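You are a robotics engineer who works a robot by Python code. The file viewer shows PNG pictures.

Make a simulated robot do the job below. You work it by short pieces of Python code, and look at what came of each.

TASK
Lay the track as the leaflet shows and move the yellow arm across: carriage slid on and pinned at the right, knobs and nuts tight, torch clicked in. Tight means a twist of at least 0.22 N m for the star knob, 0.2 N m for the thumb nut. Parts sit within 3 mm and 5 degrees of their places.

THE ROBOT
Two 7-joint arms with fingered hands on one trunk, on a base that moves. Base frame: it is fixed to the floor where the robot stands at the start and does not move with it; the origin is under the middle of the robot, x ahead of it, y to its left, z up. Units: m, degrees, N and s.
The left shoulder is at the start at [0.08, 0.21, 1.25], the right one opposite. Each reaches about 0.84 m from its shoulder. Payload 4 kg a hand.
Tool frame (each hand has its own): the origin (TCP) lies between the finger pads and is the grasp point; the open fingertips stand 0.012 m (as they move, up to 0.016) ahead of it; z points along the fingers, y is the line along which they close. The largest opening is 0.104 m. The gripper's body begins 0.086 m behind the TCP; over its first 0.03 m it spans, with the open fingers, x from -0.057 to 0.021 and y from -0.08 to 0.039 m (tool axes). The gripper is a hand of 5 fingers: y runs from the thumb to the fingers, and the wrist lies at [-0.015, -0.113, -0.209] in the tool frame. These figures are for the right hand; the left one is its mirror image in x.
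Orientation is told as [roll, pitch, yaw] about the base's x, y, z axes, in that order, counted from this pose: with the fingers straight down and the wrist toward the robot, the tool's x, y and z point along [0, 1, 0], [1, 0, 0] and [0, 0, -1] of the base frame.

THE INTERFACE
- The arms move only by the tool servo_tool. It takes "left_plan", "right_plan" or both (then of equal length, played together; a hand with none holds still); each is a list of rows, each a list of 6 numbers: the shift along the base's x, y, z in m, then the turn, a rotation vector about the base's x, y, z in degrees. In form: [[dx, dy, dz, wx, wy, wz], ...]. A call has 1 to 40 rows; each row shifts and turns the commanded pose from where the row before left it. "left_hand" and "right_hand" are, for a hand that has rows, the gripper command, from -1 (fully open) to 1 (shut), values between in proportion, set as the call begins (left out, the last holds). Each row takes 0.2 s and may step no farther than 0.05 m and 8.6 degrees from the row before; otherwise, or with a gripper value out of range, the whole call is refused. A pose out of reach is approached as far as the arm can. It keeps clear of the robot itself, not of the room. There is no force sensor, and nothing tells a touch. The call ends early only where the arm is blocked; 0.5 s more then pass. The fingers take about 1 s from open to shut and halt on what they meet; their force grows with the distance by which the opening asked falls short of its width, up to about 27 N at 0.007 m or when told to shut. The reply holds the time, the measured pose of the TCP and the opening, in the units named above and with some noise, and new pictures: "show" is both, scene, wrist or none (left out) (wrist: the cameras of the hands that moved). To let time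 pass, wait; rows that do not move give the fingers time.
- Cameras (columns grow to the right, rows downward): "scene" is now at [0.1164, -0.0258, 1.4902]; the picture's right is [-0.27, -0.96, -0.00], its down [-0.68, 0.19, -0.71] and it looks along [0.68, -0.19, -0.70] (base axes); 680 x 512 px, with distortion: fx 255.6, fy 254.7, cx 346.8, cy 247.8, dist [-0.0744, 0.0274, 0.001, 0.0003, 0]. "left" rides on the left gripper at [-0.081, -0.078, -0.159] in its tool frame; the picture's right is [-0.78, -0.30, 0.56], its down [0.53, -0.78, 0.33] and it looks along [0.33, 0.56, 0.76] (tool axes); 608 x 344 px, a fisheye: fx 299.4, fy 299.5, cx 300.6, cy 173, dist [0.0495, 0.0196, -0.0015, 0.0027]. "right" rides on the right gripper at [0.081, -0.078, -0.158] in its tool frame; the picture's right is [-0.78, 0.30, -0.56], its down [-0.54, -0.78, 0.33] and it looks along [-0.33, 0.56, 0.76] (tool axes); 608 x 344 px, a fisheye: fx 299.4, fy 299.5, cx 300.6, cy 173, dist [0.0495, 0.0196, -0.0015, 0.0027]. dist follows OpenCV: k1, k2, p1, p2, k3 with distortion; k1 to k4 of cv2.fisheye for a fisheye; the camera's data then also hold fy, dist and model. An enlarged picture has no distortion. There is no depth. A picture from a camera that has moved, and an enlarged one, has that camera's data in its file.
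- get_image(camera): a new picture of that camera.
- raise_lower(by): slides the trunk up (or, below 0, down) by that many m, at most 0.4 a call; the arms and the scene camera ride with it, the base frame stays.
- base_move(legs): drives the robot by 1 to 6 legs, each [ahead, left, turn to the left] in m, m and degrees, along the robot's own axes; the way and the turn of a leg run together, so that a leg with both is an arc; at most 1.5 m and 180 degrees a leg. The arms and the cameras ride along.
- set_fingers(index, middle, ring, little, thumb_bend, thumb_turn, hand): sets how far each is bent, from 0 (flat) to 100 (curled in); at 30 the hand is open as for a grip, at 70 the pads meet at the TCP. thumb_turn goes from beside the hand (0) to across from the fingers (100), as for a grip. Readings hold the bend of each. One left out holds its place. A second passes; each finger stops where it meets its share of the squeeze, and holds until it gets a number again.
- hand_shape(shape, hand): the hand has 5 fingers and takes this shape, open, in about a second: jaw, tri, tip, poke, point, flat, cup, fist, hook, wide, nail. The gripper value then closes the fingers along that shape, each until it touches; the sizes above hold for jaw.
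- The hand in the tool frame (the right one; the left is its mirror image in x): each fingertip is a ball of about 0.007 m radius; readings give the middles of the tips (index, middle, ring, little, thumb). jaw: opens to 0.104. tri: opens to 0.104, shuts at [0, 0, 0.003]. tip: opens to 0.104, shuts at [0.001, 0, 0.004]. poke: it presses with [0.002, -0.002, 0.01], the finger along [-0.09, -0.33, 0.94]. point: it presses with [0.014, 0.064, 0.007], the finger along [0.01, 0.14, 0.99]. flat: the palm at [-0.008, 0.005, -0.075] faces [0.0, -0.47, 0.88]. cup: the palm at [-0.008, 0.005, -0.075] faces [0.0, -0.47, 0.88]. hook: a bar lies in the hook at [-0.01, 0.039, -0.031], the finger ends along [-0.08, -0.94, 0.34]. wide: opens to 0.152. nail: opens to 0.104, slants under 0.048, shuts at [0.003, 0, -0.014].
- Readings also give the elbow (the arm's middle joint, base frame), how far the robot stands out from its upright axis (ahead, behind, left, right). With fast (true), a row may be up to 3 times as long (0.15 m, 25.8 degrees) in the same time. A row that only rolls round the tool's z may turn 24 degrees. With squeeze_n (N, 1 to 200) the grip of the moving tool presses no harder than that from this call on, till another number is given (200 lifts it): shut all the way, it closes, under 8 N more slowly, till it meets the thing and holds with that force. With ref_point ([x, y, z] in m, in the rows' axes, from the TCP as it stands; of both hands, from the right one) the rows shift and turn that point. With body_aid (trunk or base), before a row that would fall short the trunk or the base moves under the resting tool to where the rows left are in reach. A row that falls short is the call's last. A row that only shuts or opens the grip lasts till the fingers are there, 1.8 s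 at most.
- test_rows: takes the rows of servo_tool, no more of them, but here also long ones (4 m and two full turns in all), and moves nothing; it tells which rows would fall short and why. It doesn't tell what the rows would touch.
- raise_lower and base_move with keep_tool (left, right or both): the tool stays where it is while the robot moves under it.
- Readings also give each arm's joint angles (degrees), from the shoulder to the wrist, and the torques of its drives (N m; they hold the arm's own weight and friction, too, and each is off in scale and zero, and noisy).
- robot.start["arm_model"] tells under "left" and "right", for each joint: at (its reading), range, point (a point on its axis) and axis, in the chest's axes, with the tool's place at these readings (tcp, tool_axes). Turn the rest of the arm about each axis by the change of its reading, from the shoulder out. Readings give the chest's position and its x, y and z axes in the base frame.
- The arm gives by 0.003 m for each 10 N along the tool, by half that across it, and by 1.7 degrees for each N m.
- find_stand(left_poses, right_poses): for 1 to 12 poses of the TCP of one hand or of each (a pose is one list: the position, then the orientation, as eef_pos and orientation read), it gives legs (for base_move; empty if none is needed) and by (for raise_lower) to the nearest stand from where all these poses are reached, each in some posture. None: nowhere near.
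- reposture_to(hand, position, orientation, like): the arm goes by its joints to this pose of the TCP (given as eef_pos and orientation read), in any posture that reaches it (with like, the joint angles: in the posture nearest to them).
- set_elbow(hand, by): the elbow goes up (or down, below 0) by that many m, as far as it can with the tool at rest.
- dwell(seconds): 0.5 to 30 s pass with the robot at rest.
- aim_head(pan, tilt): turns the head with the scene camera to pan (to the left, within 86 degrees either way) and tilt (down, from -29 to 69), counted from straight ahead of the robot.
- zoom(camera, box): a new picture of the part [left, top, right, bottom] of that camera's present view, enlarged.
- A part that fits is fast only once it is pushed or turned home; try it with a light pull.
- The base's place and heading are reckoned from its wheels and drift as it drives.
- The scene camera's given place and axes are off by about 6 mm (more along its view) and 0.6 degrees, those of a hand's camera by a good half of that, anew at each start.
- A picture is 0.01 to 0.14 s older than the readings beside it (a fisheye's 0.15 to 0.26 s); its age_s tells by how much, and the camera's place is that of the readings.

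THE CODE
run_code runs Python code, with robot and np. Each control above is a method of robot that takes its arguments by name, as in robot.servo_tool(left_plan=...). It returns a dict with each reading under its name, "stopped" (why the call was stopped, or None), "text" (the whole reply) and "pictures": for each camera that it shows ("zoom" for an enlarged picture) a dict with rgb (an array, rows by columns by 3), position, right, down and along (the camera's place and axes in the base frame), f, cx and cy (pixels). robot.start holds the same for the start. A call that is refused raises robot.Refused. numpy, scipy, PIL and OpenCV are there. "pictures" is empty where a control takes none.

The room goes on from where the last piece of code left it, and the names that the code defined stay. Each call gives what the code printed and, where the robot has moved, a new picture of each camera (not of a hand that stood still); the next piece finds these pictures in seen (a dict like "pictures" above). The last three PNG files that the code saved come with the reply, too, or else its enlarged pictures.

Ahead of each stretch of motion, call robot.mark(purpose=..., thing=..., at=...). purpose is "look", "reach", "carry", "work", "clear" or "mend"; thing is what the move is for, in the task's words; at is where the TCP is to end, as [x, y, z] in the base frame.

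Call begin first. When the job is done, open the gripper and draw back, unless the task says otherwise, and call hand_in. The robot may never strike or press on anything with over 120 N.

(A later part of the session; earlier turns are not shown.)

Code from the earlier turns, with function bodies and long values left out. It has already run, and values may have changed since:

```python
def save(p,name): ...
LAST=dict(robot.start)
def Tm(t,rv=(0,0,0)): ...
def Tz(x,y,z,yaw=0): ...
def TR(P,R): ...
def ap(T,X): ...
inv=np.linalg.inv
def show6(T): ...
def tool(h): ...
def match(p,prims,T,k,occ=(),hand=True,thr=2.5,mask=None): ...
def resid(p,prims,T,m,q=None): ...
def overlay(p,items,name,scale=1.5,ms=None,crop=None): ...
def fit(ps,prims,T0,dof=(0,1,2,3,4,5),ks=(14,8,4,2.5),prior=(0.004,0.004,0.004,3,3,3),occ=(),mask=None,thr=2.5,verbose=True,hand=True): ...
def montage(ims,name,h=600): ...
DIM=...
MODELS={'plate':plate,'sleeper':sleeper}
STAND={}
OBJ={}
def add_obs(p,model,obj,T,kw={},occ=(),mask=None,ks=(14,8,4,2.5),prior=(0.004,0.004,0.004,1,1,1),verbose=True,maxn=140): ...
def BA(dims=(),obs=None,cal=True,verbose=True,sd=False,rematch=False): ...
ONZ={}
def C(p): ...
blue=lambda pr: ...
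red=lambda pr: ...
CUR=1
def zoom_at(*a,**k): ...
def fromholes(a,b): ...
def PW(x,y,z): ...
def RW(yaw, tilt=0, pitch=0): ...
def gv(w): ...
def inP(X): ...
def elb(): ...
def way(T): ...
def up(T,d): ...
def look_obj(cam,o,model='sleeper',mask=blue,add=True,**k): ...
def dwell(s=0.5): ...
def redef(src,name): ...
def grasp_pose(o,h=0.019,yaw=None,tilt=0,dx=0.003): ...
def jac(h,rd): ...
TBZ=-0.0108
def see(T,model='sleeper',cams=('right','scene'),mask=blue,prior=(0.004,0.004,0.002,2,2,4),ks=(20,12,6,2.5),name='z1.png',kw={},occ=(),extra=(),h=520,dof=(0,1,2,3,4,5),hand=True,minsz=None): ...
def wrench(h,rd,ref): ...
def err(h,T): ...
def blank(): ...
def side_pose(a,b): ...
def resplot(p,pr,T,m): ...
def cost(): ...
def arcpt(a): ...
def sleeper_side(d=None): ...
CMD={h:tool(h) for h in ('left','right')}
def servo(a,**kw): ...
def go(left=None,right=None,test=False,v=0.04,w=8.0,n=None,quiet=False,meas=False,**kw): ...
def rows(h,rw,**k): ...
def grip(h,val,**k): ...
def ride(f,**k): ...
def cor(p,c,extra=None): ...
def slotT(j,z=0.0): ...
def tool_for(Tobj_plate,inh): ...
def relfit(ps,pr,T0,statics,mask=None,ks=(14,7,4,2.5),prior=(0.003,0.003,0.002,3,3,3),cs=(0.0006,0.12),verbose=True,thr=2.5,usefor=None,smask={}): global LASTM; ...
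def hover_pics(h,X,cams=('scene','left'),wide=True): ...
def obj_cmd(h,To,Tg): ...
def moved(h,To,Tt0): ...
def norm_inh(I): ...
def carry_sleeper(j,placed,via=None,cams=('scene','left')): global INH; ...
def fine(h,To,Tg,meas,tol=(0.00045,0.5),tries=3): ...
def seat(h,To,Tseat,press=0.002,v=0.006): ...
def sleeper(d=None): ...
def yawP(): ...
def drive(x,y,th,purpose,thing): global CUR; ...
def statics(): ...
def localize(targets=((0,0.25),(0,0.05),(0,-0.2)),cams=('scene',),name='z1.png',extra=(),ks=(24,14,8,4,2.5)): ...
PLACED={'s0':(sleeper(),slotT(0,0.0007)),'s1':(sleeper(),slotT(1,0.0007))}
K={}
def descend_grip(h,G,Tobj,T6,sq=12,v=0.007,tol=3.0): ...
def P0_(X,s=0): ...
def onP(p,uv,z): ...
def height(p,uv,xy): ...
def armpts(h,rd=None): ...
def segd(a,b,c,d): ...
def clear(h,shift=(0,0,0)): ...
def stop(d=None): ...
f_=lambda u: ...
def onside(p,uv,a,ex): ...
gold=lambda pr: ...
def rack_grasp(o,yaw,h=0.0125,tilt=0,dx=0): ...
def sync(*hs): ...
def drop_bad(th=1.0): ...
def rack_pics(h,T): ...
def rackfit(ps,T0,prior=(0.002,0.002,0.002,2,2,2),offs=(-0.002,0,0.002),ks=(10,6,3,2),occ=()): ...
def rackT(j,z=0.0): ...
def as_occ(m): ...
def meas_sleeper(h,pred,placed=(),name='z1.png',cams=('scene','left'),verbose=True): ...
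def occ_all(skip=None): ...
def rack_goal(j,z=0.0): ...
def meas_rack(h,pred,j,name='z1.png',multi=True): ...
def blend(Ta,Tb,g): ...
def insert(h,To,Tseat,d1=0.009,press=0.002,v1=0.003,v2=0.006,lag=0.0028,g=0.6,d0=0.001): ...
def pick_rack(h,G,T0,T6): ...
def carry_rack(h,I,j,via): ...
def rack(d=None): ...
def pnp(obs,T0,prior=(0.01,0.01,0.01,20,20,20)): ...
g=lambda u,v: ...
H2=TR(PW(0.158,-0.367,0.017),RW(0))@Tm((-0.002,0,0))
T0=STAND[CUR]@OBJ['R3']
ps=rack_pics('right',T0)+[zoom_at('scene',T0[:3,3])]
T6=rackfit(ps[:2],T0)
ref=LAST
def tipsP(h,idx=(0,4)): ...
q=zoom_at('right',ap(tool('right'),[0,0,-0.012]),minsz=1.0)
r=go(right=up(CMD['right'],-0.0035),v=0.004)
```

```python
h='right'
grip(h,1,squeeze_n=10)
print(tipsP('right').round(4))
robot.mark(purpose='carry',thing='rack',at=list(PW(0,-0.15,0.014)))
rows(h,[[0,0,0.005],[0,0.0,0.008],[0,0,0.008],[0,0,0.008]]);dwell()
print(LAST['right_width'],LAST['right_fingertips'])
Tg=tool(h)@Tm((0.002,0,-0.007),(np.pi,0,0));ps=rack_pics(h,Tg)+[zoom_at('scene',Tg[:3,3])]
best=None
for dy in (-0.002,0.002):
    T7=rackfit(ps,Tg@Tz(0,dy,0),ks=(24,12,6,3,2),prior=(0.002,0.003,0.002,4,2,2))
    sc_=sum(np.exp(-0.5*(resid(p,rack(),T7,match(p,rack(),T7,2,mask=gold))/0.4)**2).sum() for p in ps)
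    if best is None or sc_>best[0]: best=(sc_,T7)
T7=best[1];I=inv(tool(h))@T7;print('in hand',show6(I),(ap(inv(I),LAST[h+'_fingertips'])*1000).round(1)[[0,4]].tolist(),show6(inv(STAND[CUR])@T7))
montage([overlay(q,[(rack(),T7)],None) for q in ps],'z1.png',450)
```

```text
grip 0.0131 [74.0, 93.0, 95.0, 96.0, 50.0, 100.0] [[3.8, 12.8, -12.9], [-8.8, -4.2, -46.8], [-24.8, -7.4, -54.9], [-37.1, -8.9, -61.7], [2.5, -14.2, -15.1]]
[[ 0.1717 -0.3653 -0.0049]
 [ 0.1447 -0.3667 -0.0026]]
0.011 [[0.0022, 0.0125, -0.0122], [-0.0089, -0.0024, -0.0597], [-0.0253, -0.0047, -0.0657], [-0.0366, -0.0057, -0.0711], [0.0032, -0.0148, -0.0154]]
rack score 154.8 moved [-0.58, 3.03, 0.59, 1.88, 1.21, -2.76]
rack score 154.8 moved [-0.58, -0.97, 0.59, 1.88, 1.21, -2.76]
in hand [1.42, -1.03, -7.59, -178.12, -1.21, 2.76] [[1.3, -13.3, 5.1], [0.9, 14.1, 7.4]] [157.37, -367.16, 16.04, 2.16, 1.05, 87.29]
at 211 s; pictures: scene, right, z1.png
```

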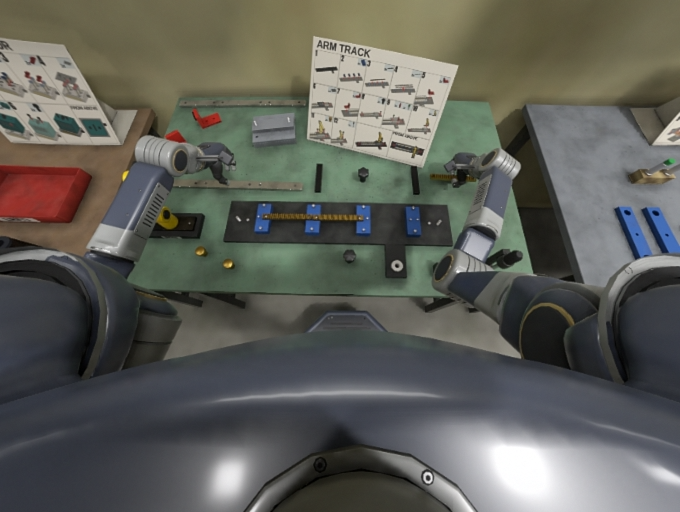

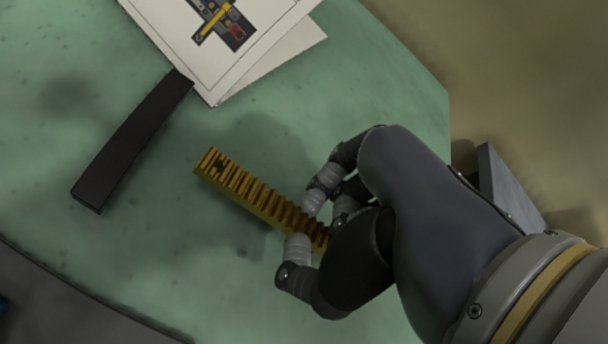

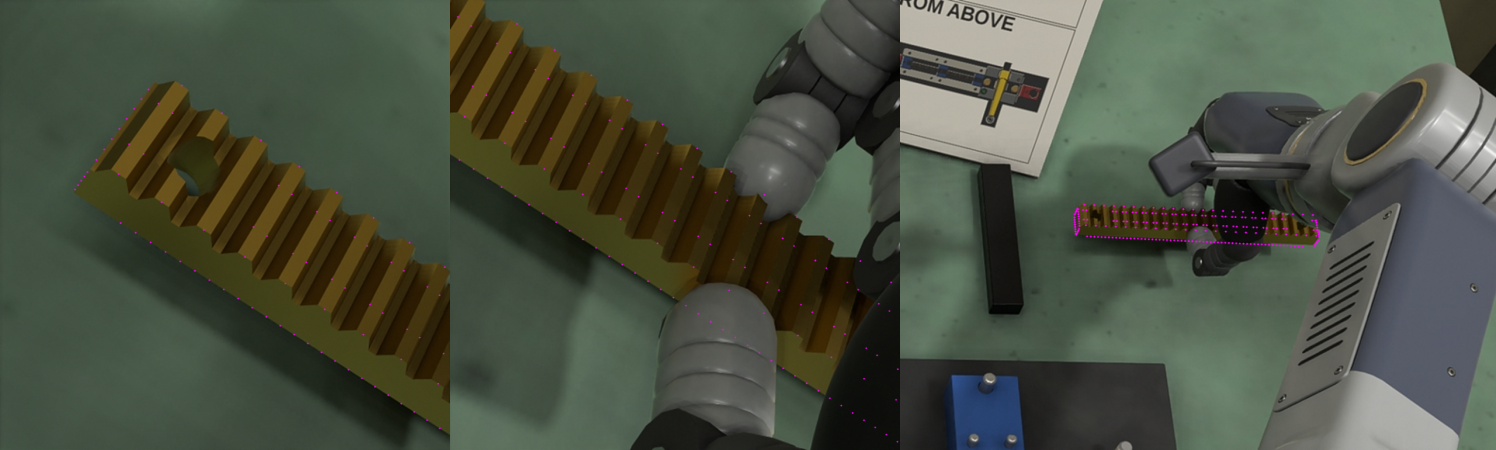

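```python
IR3=I
Tt=tool_for(rack_goal(2,0.016),I)
via=[TR(PW(0.15,-0.355,0.05),RW(1)),TR(PW(0.04,-0.2,0.06),Tt[:3,:3])]
To=carry_rack('right',I,2,via)
print(LAST['right_width'],LAST['right_fingertips'])
```

```text
9 rows: every row is in reach
right 
right t 214.8 err [1.19, 0.48, 0.15, -0.05, 0.11, 0.06] w 0.011 q [-18.0, -5.6, 2.5, 100.6, -8.8, -57.0, 16.3] elbow [-0.404, -0.257, 0.192]
{'upper': np.float64(0.22), 'fore': np.float64(0.145), 'hand': np.float64(0.163), 'cam': np.float64(0.265), 'tips': np.float64(0.19)}
rack score 31.2 moved [0.63, -0.71, 0.94, 6.7, -0.64, 2.05]
rel [('r', 0, 27, 0.62), ('r', 1, 17, 0.26), ('r', 5, 43, 0.51), ('r', 7, 10, 0.35), ('r', 0, 33, 0.28), ('r', 1, 4, 0.09), ('r', 0, 27, 0.45), ('r', 1, 41, 0.42), ('r', 5, 126, 0.66), ('r', 7, 66, 0.09), ('r', 0, 8, 0.27), ('r', 1, 7, 0.24), ('r', 4, 58, 0.36), ('s', 0, 17, 0.45), ('s', 1, 155, 0.28), ('s', 5, 97, 0.23), ('s', 7, 100, 0.21)]
  pose [1.67, -148.63, 39.34, 6.92, -0.69, 91.72] sd [0.09, 0.23, 0.15, 1.27, 0.22, 0.37] {'right': [-0.22, -0.1, 0.09, -0.08, -0.06, -0.03], 'scene': [-0.04, -0.11, -0.21, -0.02, 0.0, 0.05]}
  off [1.4, -1.67, 16.85, 6.92, -0.69, 1.99]
0.011 [[0.0032, 0.012, -0.0129], [-0.0089, -0.0024, -0.0597], [-0.0261, -0.0032, -0.0648], [-0.0366, -0.0057, -0.0711], [0.0018, -0.014, -0.0153]]
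at 215 s; pictures: scene, right, z1.png
```

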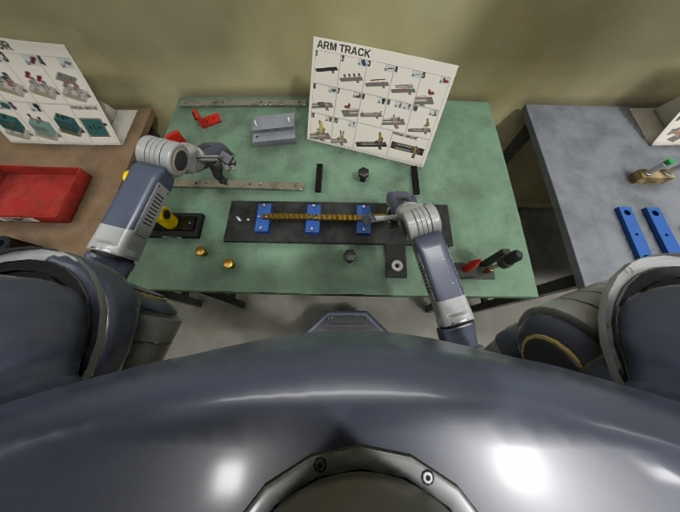

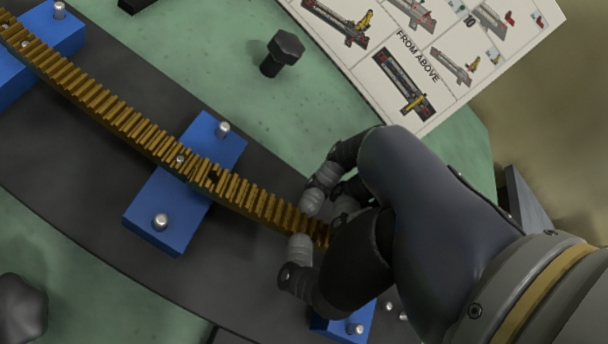

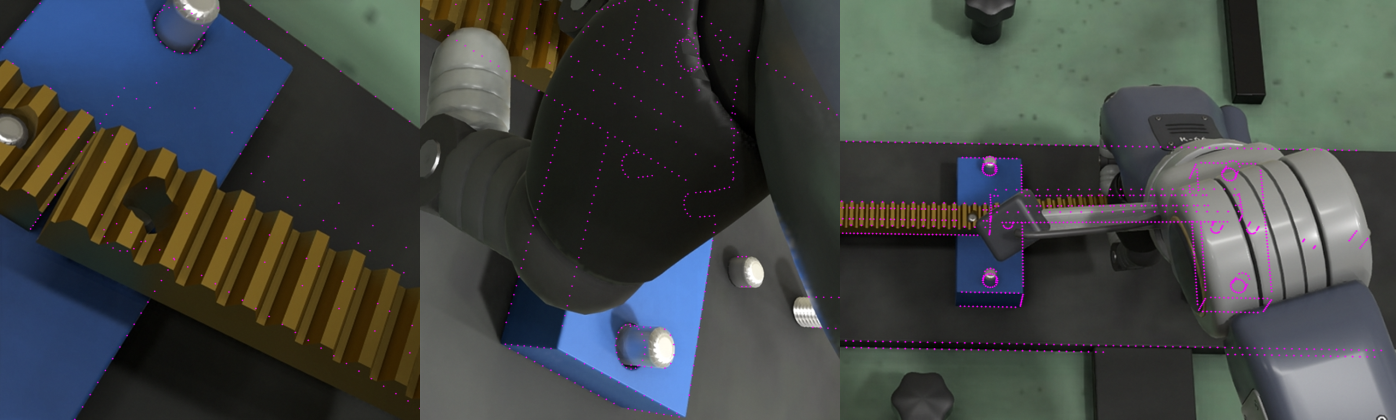

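```python
h='right'
Tw=tool(h)@IR3
ps=rack_pics(h,Tw)+[zoom_at('scene',Tw[:3,3],minsz=0.8)]
res_=[]
for pit in (-4,0,4,8,12):
  for yw in (-4,0,4):
    T=Tw@Tm((0,0,0.006))@Tm((0,0,0),(0,np.radians(pit),np.radians(yw)))@Tm((0,0,-0.006))
    T=fit(ps[:2],rack(),T,mask=gold,prior=(0.001,0.001,0.001,3,4,4),ks=(16,10,6,3,2),verbose=False)
    sc_=sum(np.exp(-0.5*(resid(p,rack(),T,match(p,rack(),T,2,mask=gold))/0.4)**2).sum() for p in ps[:2])
    res_.append((sc_,pit,yw,T))
res_.sort(key=lambda x:-x[0])
for s_,a,b,T in res_[:5]: print(round(s_,1),a,b,show6(inv(rack_goal(2))@inv(STAND[CUR])@T))
T7=res_[0][3]
montage([overlay(q,[(rack(),T7)],None) for q in ps],'z1.png',480)
```

```text
104.5 0 4 [0.33, -0.93, 15.65, 1.11, 0.66, 6.54]
104.5 4 4 [0.33, -0.93, 15.65, 1.11, 0.66, 6.54]
46.3 12 0 [-0.25, -0.88, 16.48, -4.32, 11.94, 1.47]
45.9 12 4 [-0.26, -0.88, 16.51, -4.43, 12.02, 1.45]
43.4 8 4 [0.06, -0.79, 16.65, -4.4, 10.44, 2.17]
at 215 s; pictures: z1.png
```

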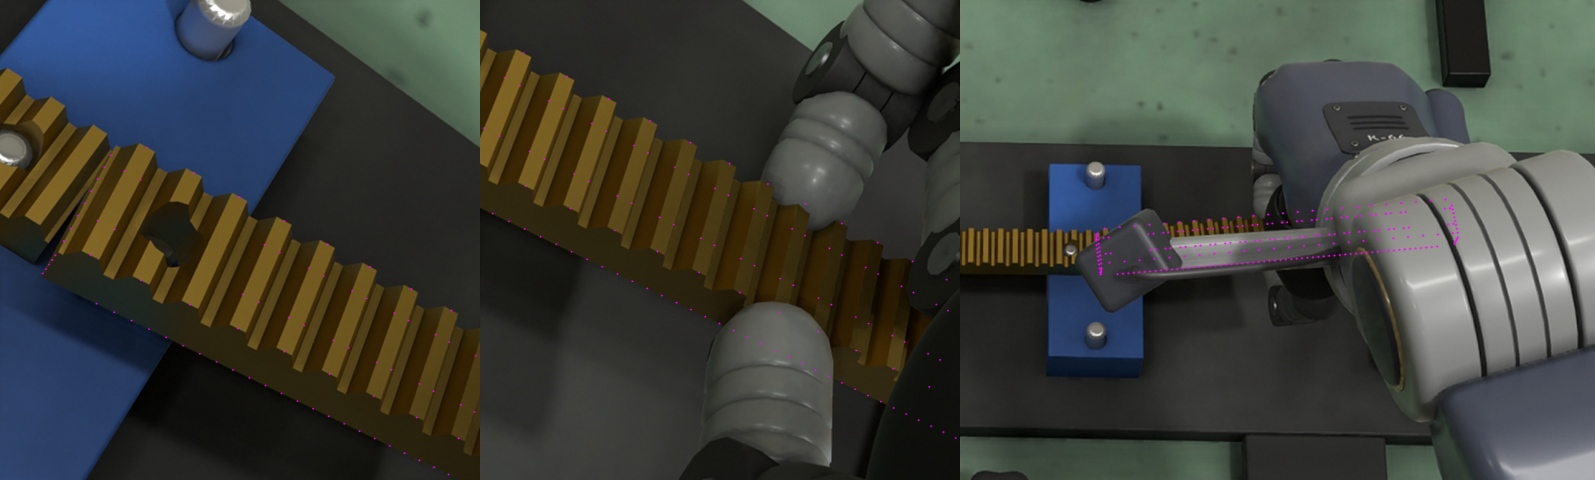

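```python
def rack_search(h,Tw,yws=(-4,0,4),pits=(0,)):
    ps=rack_pics(h,Tw);res_=[]
    for pit in pits:
      for yw in yws:
        T=Tw@Tm((0,0,0.006))@Tm((0,0,0),(0,np.radians(pit),np.radians(yw)))@Tm((0,0,-0.006))
        T=fit(ps,rack(),T,mask=gold,prior=(0.001,0.001,0.001,3,4,4),ks=(16,10,6,3,2),verbose=False)
        res_.append((sum(np.exp(-0.5*(resid(p,rack(),T,match(p,rack(),T,2,mask=gold))/0.4)**2).sum() for p in ps),T))
    res_.sort(key=lambda x:-x[0]);print('search',[round(r[0]) for r in res_]);return inv(STAND[CUR])@res_[0][1]
To,_=meas_rack(h,inv(STAND[CUR])@T7,2,name=None)
Tt0=tool(h);Tg=rack_goal(2,0.0135)
go(right=obj_cmd(h,To,Tg),v=0.004,w=2.0);dwell()
To=rack_search(h,STAND[CUR]@moved(h,To,Tt0))
To,_=meas_rack(h,To,2)
print(LAST['right_fingertips'])
```

```text
rack score 119.3 moved [-0.24, -0.23, 0.23, -0.09, -0.1, 0.07]
rel [('r', 0, 67, 0.09), ('r', 1, 7, 0.12), ('r', 5, 37, 0.57), ('r', 7, 14, 0.31), ('r', 0, 64, 0.09), ('r', 1, 4, 0.07), ('r', 0, 55, 0.19), ('r', 1, 41, 0.41), ('r', 5, 129, 0.64), ('r', 7, 69, 0.11), ('r', 0, 5, 0.07), ('r', 1, 7, 0.25), ('r', 4, 58, 0.35), ('s', 0, 26, 0.1), ('s', 1, 163, 0.26), ('s', 5, 96, 0.18), ('s', 7, 102, 0.24)]
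  pose [0.96, -149.64, 38.07, 1.1, 0.54, 96.34] sd [0.07, 0.08, 0.13, 0.24, 0.18, 0.11] {'right': [-0.33, -0.17, 0.11, -0.09, -0.04, -0.04], 'scene': [0.0, -0.12, -0.23, -0.02, 0.0, 0.02]}
  off [0.39, -0.96, 15.59, 1.1, 0.54, 6.61]
right t 216.6 err [0.21, 1.42, 0.15, 0.04, -0.03, -0.0] w 0.0111 q [-18.7, -6.6, 0.2, 100.5, -15.9, -56.7, 27.9] elbow [-0.408, -0.261, 0.193]
search [109, 109, 38]
rack score 104.2 moved [0.0, -0.1, -0.19, 0.01, -0.24, 0.14]
rel [('r', 0, 72, 0.32), ('r', 1, 17, 0.21), ('r', 5, 52, 0.66), ('r', 7, 14, 0.44), ('r', 0, 62, 0.18), ('r', 0, 54, 0.22), ('r', 1, 40, 0.38), ('r', 5, 142, 0.47), ('r', 7, 63, 0.24), ('r', 0, 7, 0.35), ('r', 4, 22, 0.4), ('s', 0, 25, 0.07), ('s', 1, 167, 0.32), ('s', 5, 99, 0.16), ('s', 7, 97, 0.23)]
  pose [-0.17, -149.39, 35.88, -1.31, -0.98, 85.89] sd [0.06, 0.09, 0.17, 0.25, 0.18, 0.12] {'right': [0.54, 0.08, 0.34, -0.05, -0.03, -0.08], 'scene': [-0.0, -0.01, -0.38, -0.03, -0.0, 0.02]}
  off [0.64, 0.17, 13.4, -1.31, -0.98, -3.83]
[[0.0032, 0.012, -0.0142], [-0.0089, -0.0024, -0.0597], [-0.0261, -0.0032, -0.0648], [-0.0366, -0.0057, -0.0711], [0.0039, -0.015, -0.0156]]
at 217 s; pictures: scene, right, z1.png
```

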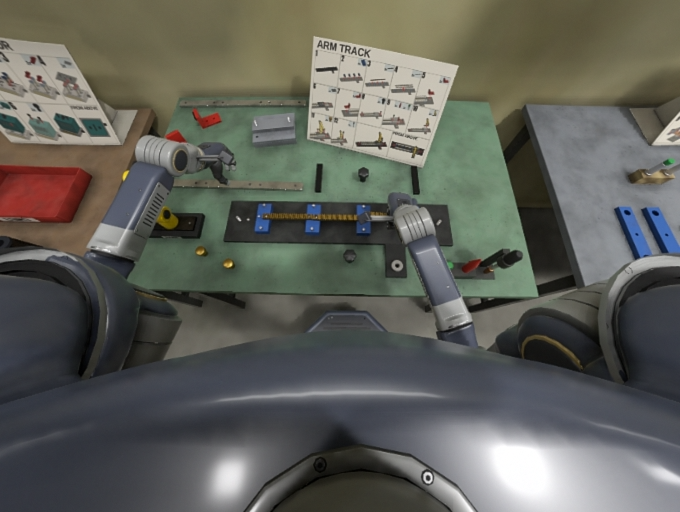

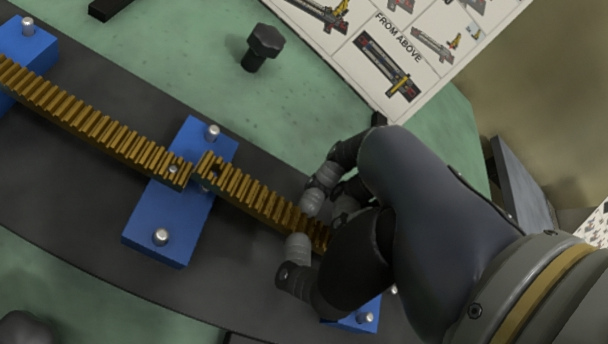

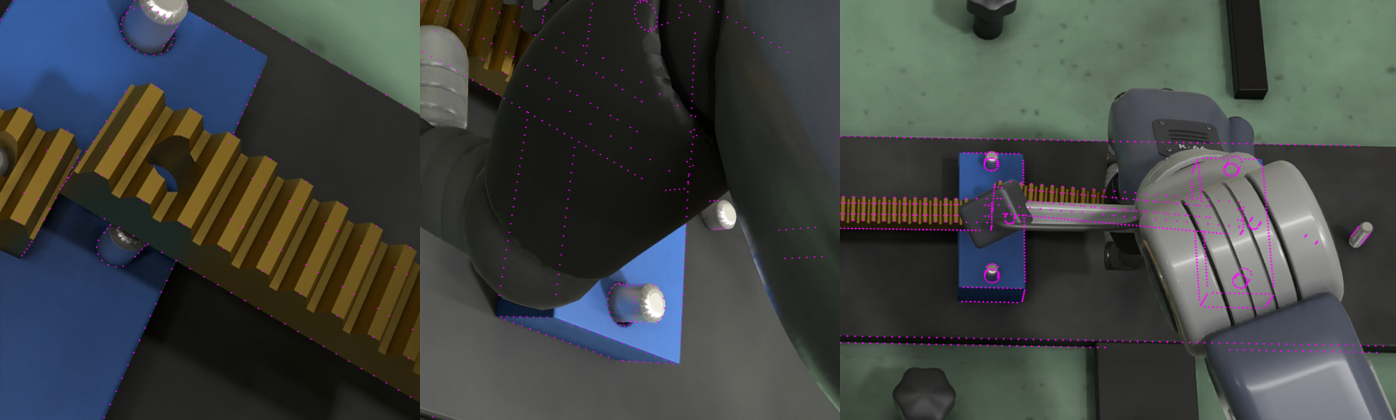

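```python
import time
Tw=STAND[CUR]@To
qs=[]
for i in range(8):
    qs.append(zoom_at(h,ap(Tw,[[0.075,0,0],[0.0,0,0.01]])))
dwell()
for q in qs:
    best=None
    for yw in (-3,0,3,6):
        T=Tw@Tm((0,0,0.006))@Tm((0,0,0),(0,0,np.radians(yw)))@Tm((0,0,-0.006))
        T=fit([q],rack(),T,mask=gold,prior=(0.0005,0.0005,0.0005,2,2,4),ks=(12,6,3,2),verbose=False)
        s_=np.exp(-0.5*(resid(q,rack(),T,match(q,rack(),T,2,mask=gold))/0.4)**2).sum()
        if best is None or s_>best[0]: best=(s_,T)
    print(q['t'],q['age_s'],round(best[0]),show6(inv(rack_goal(2))@inv(STAND[CUR])@best[1]))
print(LAST['t'])
montage([q['rgb'] for q in qs[::2]],'z1.png',380)
```

```text
217.1 0.193 79 [0.64, 0.16, 13.38, -1.35, -0.86, -3.92]
217.1 0.193 79 [0.64, 0.16, 13.38, -1.34, -0.87, -3.91]
217.1 0.193 79 [0.64, 0.16, 13.38, -1.34, -0.87, -3.91]
217.1 0.193 79 [0.64, 0.17, 13.39, -1.34, -0.87, -3.91]
217.1 0.193 79 [0.64, 0.16, 13.38, -1.34, -0.87, -3.91]
217.1 0.193 79 [0.64, 0.16, 13.38, -1.35, -0.88, -3.91]
217.1 0.193 79 [0.63, 0.15, 13.37, -1.33, -0.87, -3.91]
217.1 0.193 79 [0.63, 0.15, 13.37, -1.34, -0.87, -3.91]
217.6
at 218 s; pictures: scene, z1.png
```

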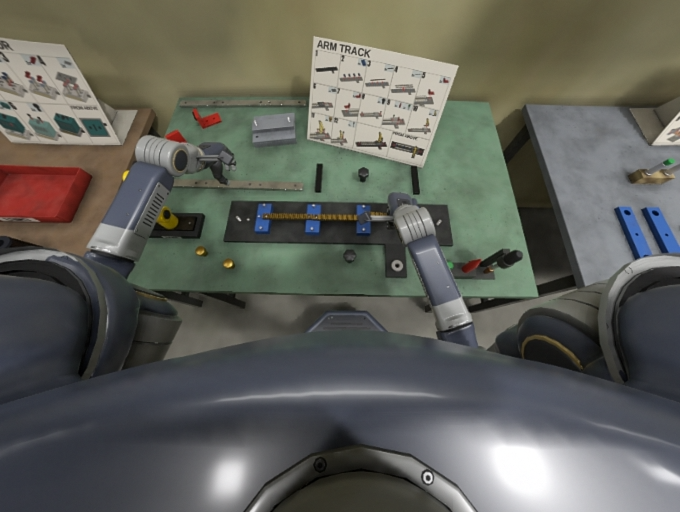

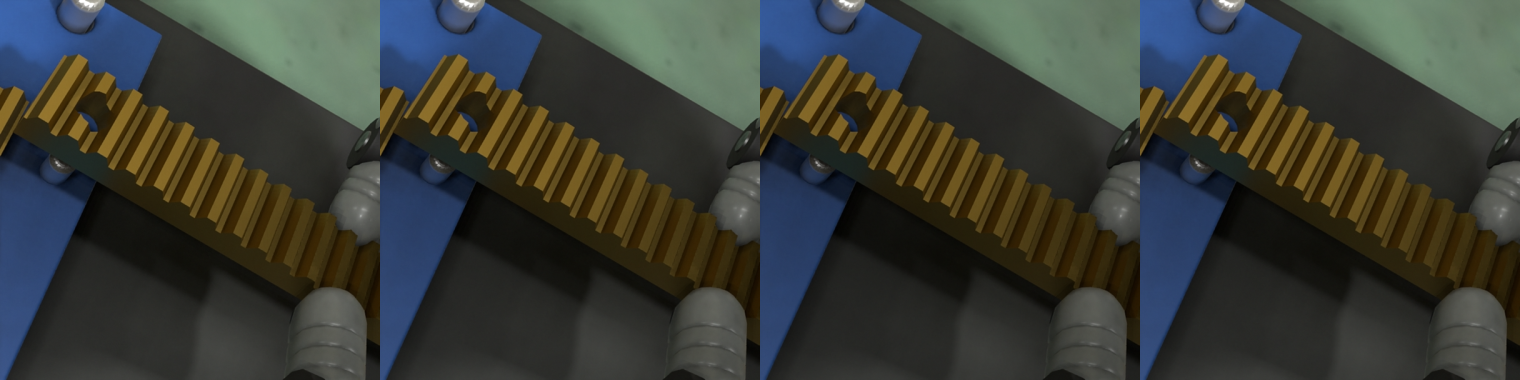

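```python
def quick(h,Tw):
    q=zoom_at(h,ap(Tw,[[0.075,0,0],[0.0,0,0.01]]));best=None
    for yw in (-6,-3,0,3,6,9):
        T=Tw@Tm((0,0,0.006))@Tm((0,0,0),(0,0,np.radians(yw)))@Tm((0,0,-0.006))
        T=fit([q],rack(),T,mask=gold,prior=(0.0005,0.0005,0.0005,2,2,4),ks=(12,6,3,2),verbose=False)
        s_=np.exp(-0.5*(resid(q,rack(),T,match(q,rack(),T,2,mask=gold))/0.4)**2).sum()
        if best is None or s_>best[0]: best=(s_,T)
    print(q['t'],round(best[0]),show6(inv(rack_goal(2))@inv(STAND[CUR])@best[1]),(np.array(LAST[h+'_fingertips'])[[0,4]]*1000).round(1).tolist());return best[1]
T=quick(h,Tw)
for i in range(2):
    dwell();T=quick(h,Tw)
blank()
```

```text
217.6 79 [1.22, 0.22, 13.36, -1.41, -0.87, -3.86] [[3.2, 12.0, -14.2], [3.9, -15.0, -15.6]]
218.1 80 [1.17, 0.37, 13.45, -1.39, -0.87, -3.86] [[3.2, 12.0, -14.2], [3.9, -15.0, -15.6]]
218.7 80 [1.18, 0.37, 13.46, -1.4, -0.87, -3.86] [[3.2, 12.0, -14.2], [3.9, -15.0, -15.6]]
at 219 s; pictures: scene, z0.png
```

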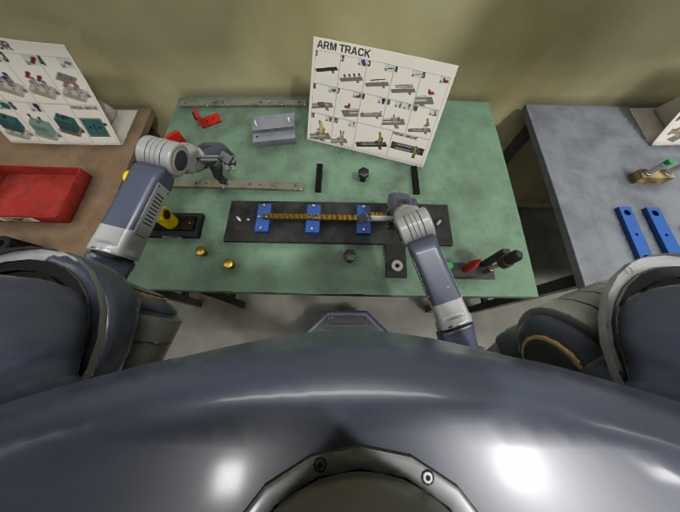

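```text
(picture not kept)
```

```python
To=inv(STAND[CUR])@T;To[:3,3]=(rack_goal(2)@Tm((0.0009,0.0003,0.0134)))[:3,3]
Tt0=tool(h);Tg=rack_goal(2,0.012)
go(right=obj_cmd(h,To,Tg),v=0.002,w=0.7);dwell()
To=rack_search(h,STAND[CUR]@moved(h,To,Tt0))
To,_=meas_rack(h,To,2)
print(LAST['right_fingertips'])
```

```text
right t 220.6 err [-0.14, 0.99, 0.23, 0.11, 0.38, -0.01] w 0.0111 q [-18.2, -5.5, 1.6, 99.9, -11.5, -57.7, 20.6] elbow [-0.406, -0.256, 0.188]
search [114, 114, 114]
rack score 106.9 moved [0.03, -0.12, -0.18, -0.0, -0.16, 0.1]
rel [('r', 0, 68, 0.25), ('r', 1, 10, 0.25), ('r', 5, 38, 0.66), ('r', 7, 16, 0.38), ('r', 0, 63, 0.17), ('r', 0, 52, 0.14), ('r', 1, 41, 0.39), ('r', 5, 133, 0.65), ('r', 7, 66, 0.13), ('r', 0, 7, 0.21), ('r', 4, 34, 0.45), ('s', 0, 21, 0.11), ('s', 1, 159, 0.3), ('s', 5, 98, 0.19), ('s', 7, 96, 0.19)]
  pose [0.03, -150.26, 33.98, 0.36, -0.2, 89.66] sd [0.06, 0.09, 0.16, 0.25, 0.18, 0.11] {'right': [-0.01, -0.23, 1.24, -0.01, -0.02, -0.04], 'scene': [-0.03, -0.09, -0.33, -0.03, 0.0, 0.05]}
  off [-0.23, -0.03, 11.5, 0.36, -0.2, -0.07]
[[0.0032, 0.012, -0.0142], [-0.0089, -0.0024, -0.0597], [-0.0261, -0.0032, -0.0648], [-0.0366, -0.0057, -0.0711], [0.0039, -0.015, -0.0156]]
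at 221 s; pictures: scene, right, z1.png
```

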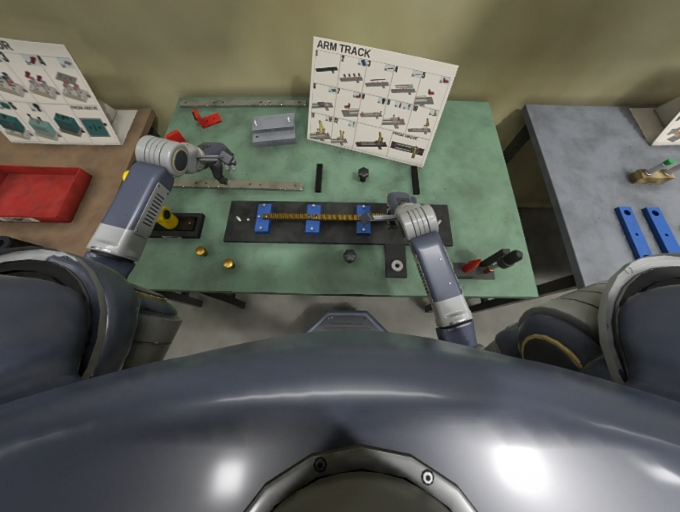

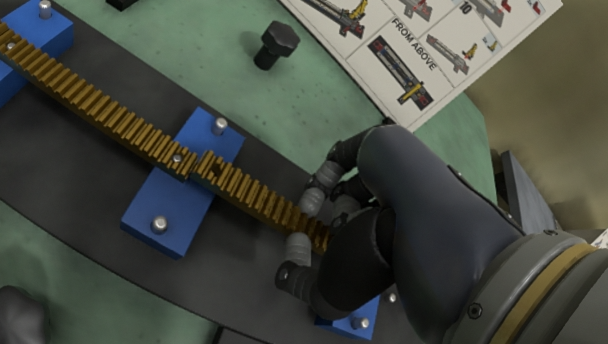

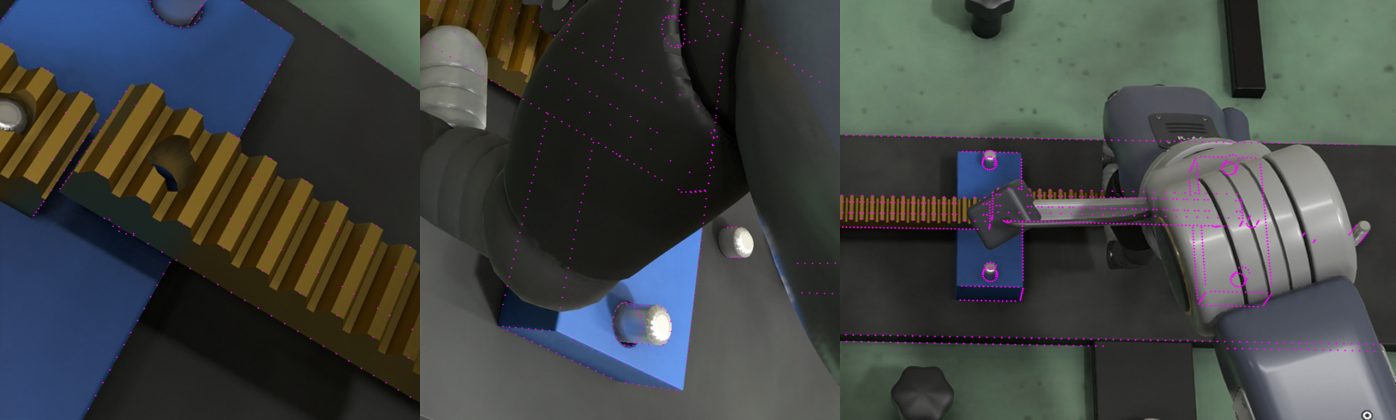

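```python
robot.mark(purpose='carry',thing='rack',at=list(up(tool(h),-0.0115)[:3,3]))
Tt0=tool(h);ref=LAST
go(right=up(CMD[h],-0.0065),v=0.002);dwell()
To1=inv(STAND[CUR])@quick(h,STAND[CUR]@moved(h,To,Tt0));e=show6(inv(rack_goal(2))@To1)
if abs(e[4])<1.2 and abs(e[5])<1 and e[2]<7:
    go(right=up(CMD[h],-0.0065),v=0.002);dwell();print(wrench(h,LAST,ref)[0].round(1))
    To2,_=meas_rack(h,moved(h,To,Tt0),2)
else: blank()
```

```text
right t 222.4 err [0.37, 0.42, -0.77, 0.11, 0.28, -0.01] w 0.0111 q [-18.1, -5.7, 1.5, 98.8, -11.7, -56.4, 20.9] elbow [-0.407, -0.258, 0.192]
222.9 77 [-0.76, 0.15, 4.66, 0.17, -0.12, -0.05] [[3.2, 12.0, -14.2], [3.9, -15.0, -15.6]]
right t 224.0 err [-0.14, 0.68, 0.83, 0.11, 0.28, 0.19] w 0.0111 q [-18.1, -5.8, 1.5, 97.9, -11.8, -55.4, 21.1] elbow [-0.405, -0.259, 0.192]
[-0.6  0.1  0.3]
rack score 106.9 moved [0.22, 0.85, 0.91, 0.04, 0.15, -0.12]
rel [('r', 0, 68, 0.29), ('r', 5, 25, 0.79), ('r', 7, 17, 0.41), ('r', 0, 65, 0.13), ('r', 0, 58, 0.23), ('r', 1, 38, 0.52), ('r', 5, 113, 0.83), ('r', 7, 63, 0.22), ('r', 0, 7, 0.21), ('r', 4, 30, 0.34), ('s', 0, 23, 0.08), ('s', 1, 166, 0.29), ('s', 5, 98, 0.19), ('s', 7, 105, 0.26)]
  pose [0.09, -150.31, 22.5, 0.35, -0.01, 89.56] sd [0.06, 0.08, 0.15, 0.24, 0.18, 0.11] {'right': [0.45, -0.84, 0.58, -0.04, -0.07, -0.02], 'scene': [-0.02, -0.11, -0.3, -0.03, 0.0, 0.02]}
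  off [-0.28, -0.09, 0.02, 0.35, -0.01, -0.17]
at 225 s; pictures: scene, right, z1.png
```

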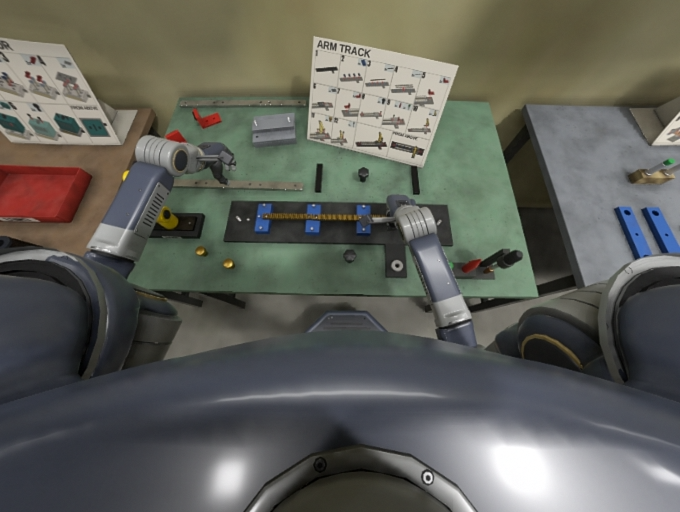

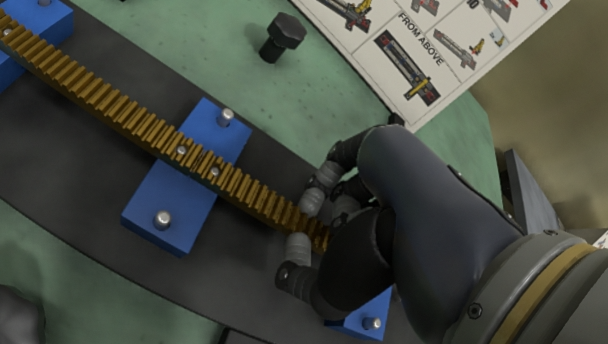

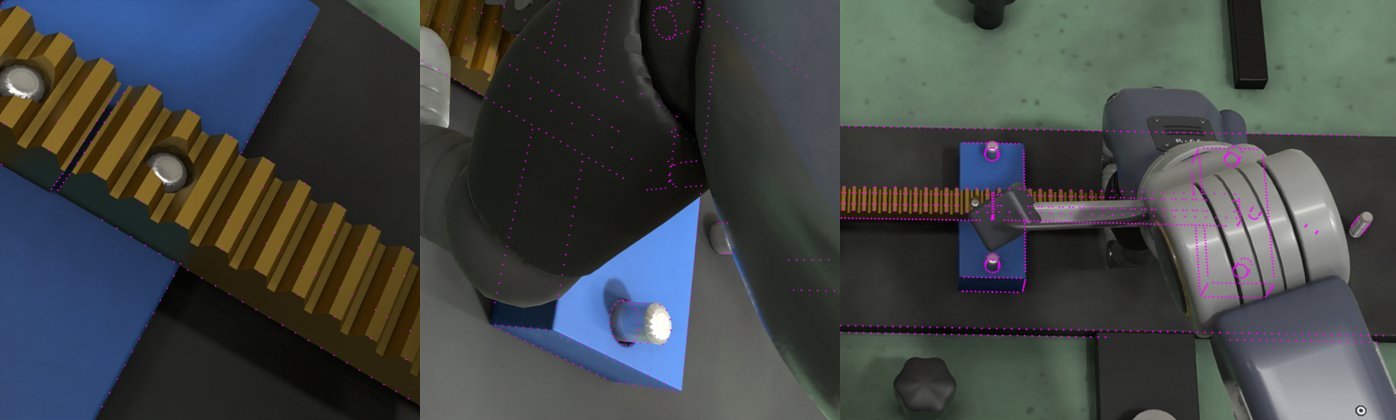

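```python
PLACED['r2']=(rack(),rack_goal(2))
ps=[zoom_at('scene',PW(0.13,y,0),minsz=1.0) for y in (0.2,0.4)]+[zoom_at('scene',PW(0.51,y,0),minsz=1.0) for y in (0.25,0.55)]
K['nr_s1'],K['nr_s2'],K['fr_s1'],K['fr_s2']=ps
montage([p['rgb'] for p in ps[:2]],'z1.png',513)
montage([p['rgb'] for p in ps[2:]],'z2.png',513)
montage([K[k]['rgb'] for k in ('rail_l','rail_r','frail_r')],'z3.png',520)
for k in ('rail_l','rail_r','frail_r','rail_s'): print(k,K[k].get('stand'),K[k].get('cam'))
```

```text
rail_l 2 left
rail_r 2 right
frail_r 2 right
rail_s 2 scene
at 225 s; pictures: z1.png, z2.png, z3.png
```

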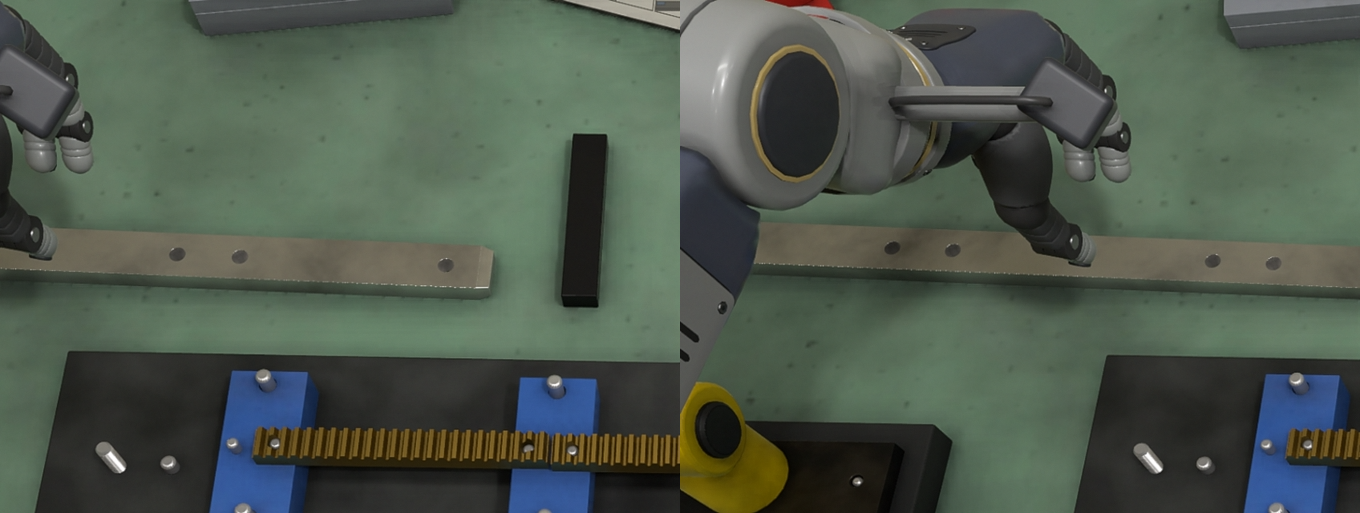

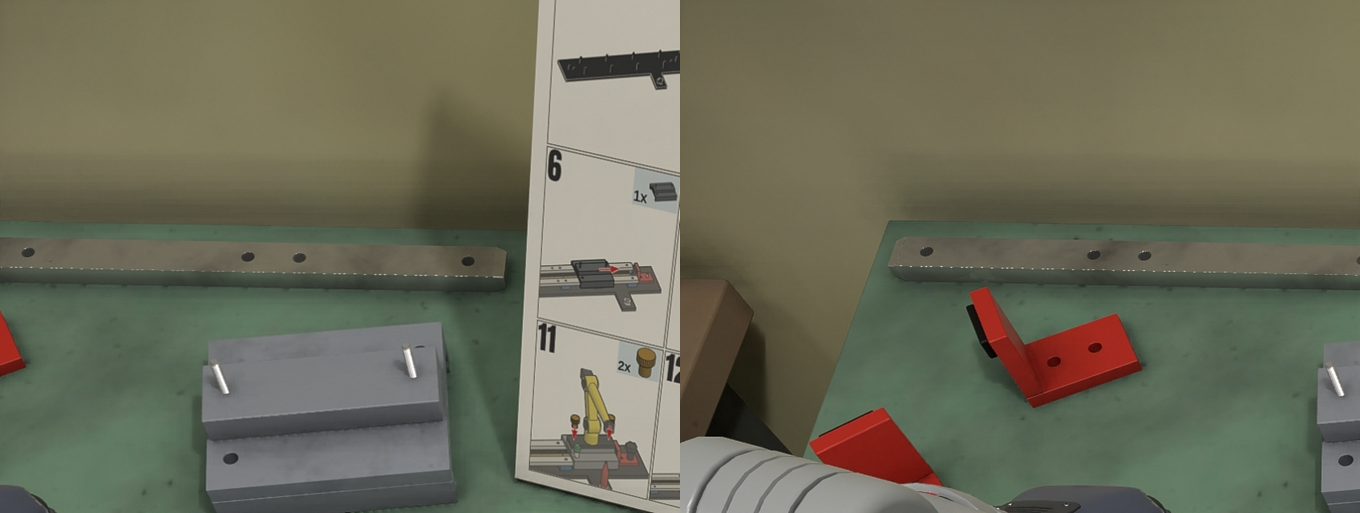

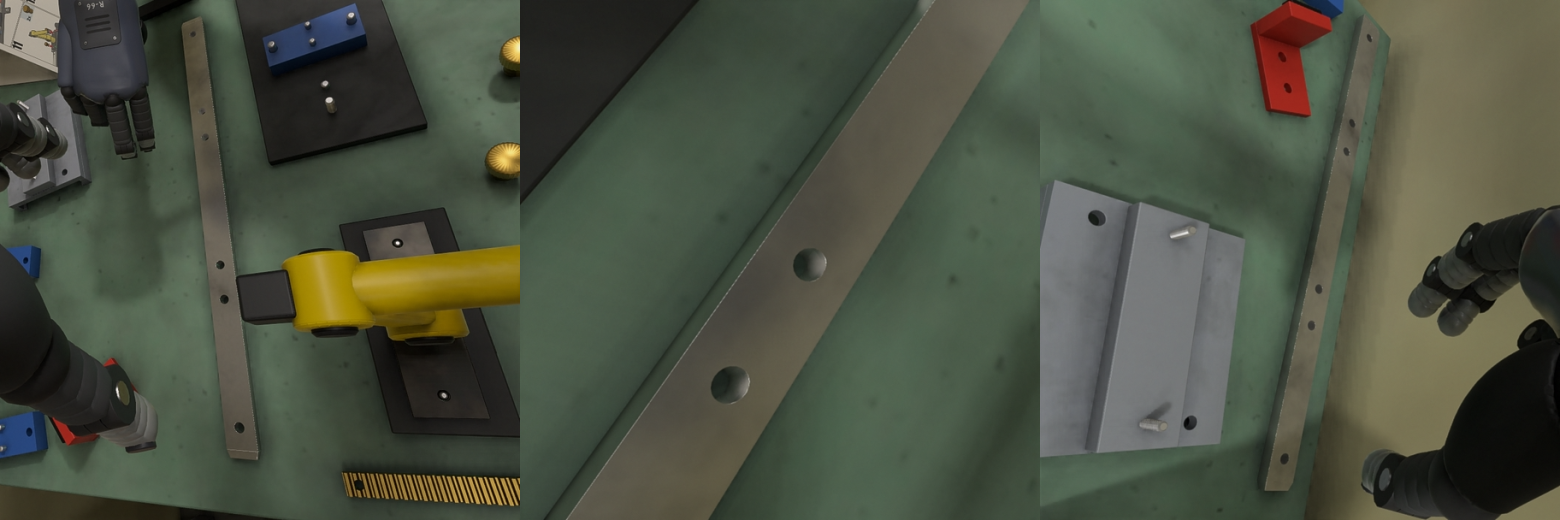

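```python
DIM.update(Ll=0.25,Lw=0.013,Lh=0.012,Lr=0.0045,L1=0.075,L2=0.11,L3=0.225)
def rail(d=None):
    d=d or DIM;L,W,H=d['Ll'],d['Lw'],d['Lh'];m=[('occ',(-L,-W,0),(L,W,H))];l=L-0.012
    for s in(-1,1):
        m+=[('line',(-l,s*W,0),(l,s*W,0),70,[(0,s,0)]),('line',(-l,s*W,H),(l,s*W,H),70),('line',(s*L,-W+0.003,0),(s*L,W-0.003,0),6,[(s,0,0)])]
        for k in('L1','L2','L3'): m+=[('circ',(s*d[k],0,H),d['Lr'],16)]
    return m
MODELS['rail']=rail
def P1(p,uv,z): return np.ravel(onP(p,np.array([uv],float),z))
a=[P1(K['nr_s1'],uv,TBZ+0.012) for uv in ((177,254),(239,256),(446,265))];print(np.round(a,4))
b=[P1(K['nr_s2'],uv,TBZ+0.012) for uv in ((893-680,248),(952-680,250),(1213-680,260))];print(np.round(b,4))
c=[P1(K['fr_s1'],uv,TBZ+0.012) for uv in ((28,252),(248,257),(299,258),(468,261))];print(np.round(c,4))
d=[P1(K['fr_s2'],uv,TBZ+0.012) for uv in ((926-680,252),(1094-680,255),(1145-680,256))];print(np.round(d,4))
blank()
```

```text
[[0.1321 0.2942 0.0011]
 [0.1315 0.2597 0.0011]
 [0.128  0.1443 0.0012]]
[[0.1368 0.4782 0.001 ]
 [0.1362 0.4442 0.001 ]
 [0.1326 0.2938 0.0011]]
[[0.5124 0.4659 0.0012]
 [0.5113 0.3161 0.0013]
 [0.5112 0.2814 0.0013]
 [0.5112 0.1665 0.0013]]
[[0.512  0.6157 0.0011]
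 [0.512  0.5005 0.0012]
 [0.5119 0.4655 0.0012]]
at 225 s; pictures: z0.png
```

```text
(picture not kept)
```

```python
OBJ['LN']=Tz(0.1342,0.369,TBZ,88.55);OBJ['LF']=Tz(0.5117,0.391,TBZ,89.88)
print(type(ONZ),ONZ)
for o in('LN','LF'):
    if isinstance(ONZ,dict): ONZ[o]=ONZ['R1']
for o,ks_ in (('LN',('nr_s1','nr_s2','rail_l','rail_r','rail_s')),('LF',('fr_s1','fr_s2','frail_r'))):
    for k in ks_:
        p=K[k];add_obs(p,'rail',o,STAND[p['stand']]@OBJ[o],ks=(10,6,4,2.5),prior=(0.002,0.002,0.001,0.5,0.3,0.5))
BA(dims=('Ll','Lw','Lh','Lr','L1','L2','L3'),rematch=True)
print({k:round(DIM[k]*1000,2) for k in('Ll','Lw','Lh','Lr','L1','L2','L3')},show6(OBJ['LN']),show6(OBJ['LF']))
montage([overlay(K[k],[(rail(),STAND[K[k]['stand']]@OBJ[o])],None) for k,o in(('nr_s1','LN'),('rail_r','LN'))],'z1.png',600)
montage([overlay(K[k],[(rail(),STAND[K[k]['stand']]@OBJ[o])],None) for k,o in(('fr_s1','LF'),('rail_l','LN'))],'z2.png',600)
```

```text
<class 'dict'> {'S1': -0.0108, 'S2': -0.0108, 'S3': -0.0108, 'S4': -0.0108, 'S1c': -0.0108, 'S1b': -0.0108, 'T1': -0.0108, 'T2': -0.0108, 'R1': -0.0108, 'R2': -0.0108, 'Q0': 0.0007, 'Q1': 0.0007, 'Q2': 0.0007, 'Q3': 0.0007}
fit [('scene', 165, 0.36)] sd [0.38, 0.41, 0.61, 0.34, 0.25, 0.16] moved [-0.08, 0.99, 0.25, -1.27, 0.32, -0.23]
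fit [('scene', 216, 0.34)] sd [0.48, 0.53, 0.82, 0.3, 0.13, 0.09] moved [-0.83, 1.43, 1.16, -1.44, 0.24, -0.19]
fit [('left', 305, 0.63)] sd [0.14, 0.16, 0.44, 0.45, 0.13, 0.04] moved [1.19, -1.12, -1.06, -2.68, -0.13, 0.16]
fit [('right', 98, 0.54)] sd [0.15, 0.18, 0.52, 0.23, 0.27, 0.1] moved [0.45, 1.44, 2.13, -1.45, 0.12, -0.22]
fit [('scene', 274, 0.37)] sd [0.11, 0.2, 0.43, 0.32, 0.2, 0.09] moved [0.8, 1.37, 0.01, -0.89, 0.05, 0.0]
fit [('scene', 218, 0.39)] sd [0.37, 0.77, 0.63, 0.24, 0.15, 0.17] moved [-0.31, 0.5, 0.93, -3.13, 0.4, -0.49]
fit [('scene', 186, 0.4)] sd [0.56, 0.95, 0.78, 0.25, 0.12, 0.13] moved [-0.56, 0.59, 1.0, -2.95, 0.17, -0.24]
fit [('right', 306, 0.37)] sd [0.2, 0.34, 0.39, 0.33, 0.1, 0.08] moved [2.14, 1.96, 0.91, -2.39, 0.23, -0.16]
BA median px 0.21 worst (2.12, 104)
  scene [-2.81 -2.87 -3.01 -0.69  0.02 -0.54] sd [0.31 0.31 0.56 0.02 0.02 0.02]
  left [ 1.64  0.69  5.4  -0.24 -0.11 -0.18] sd [0.33 0.3  0.47 0.02 0.02 0.03]
  right [ 1.71 -2.16 -4.72  0.29 -0.1  -0.03] sd [0.38 0.15 0.43 0.02 0.02 0.02]
  dims {'Ll': (250.06, np.float64(0.36)), 'Lw': (14.04, np.float64(0.04)), 'Lh': (11.57, np.float64(0.11)), 'Lr': (4.22, np.float64(0.05)), 'L1': (74.91, np.float64(0.11)), 'L2': (109.95, np.float64(0.12)), 'L3': (224.88, np.float64(0.18))}
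  noise max [0.67 0.27 0.26 0.08 0.08 0.09]
{'Ll': 250.06, 'Lw': 14.04, 'Lh': 11.57, 'Lr': 4.22, 'L1': 74.91, 'L2': 109.95, 'L3': 224.88} [133.75, 370.05, -10.85, -0.03, -0.04, 88.59] [511.61, 392.95, -10.77, -0.03, 0.01, 89.88]
at 225 s; pictures: z1.png, z2.png
```

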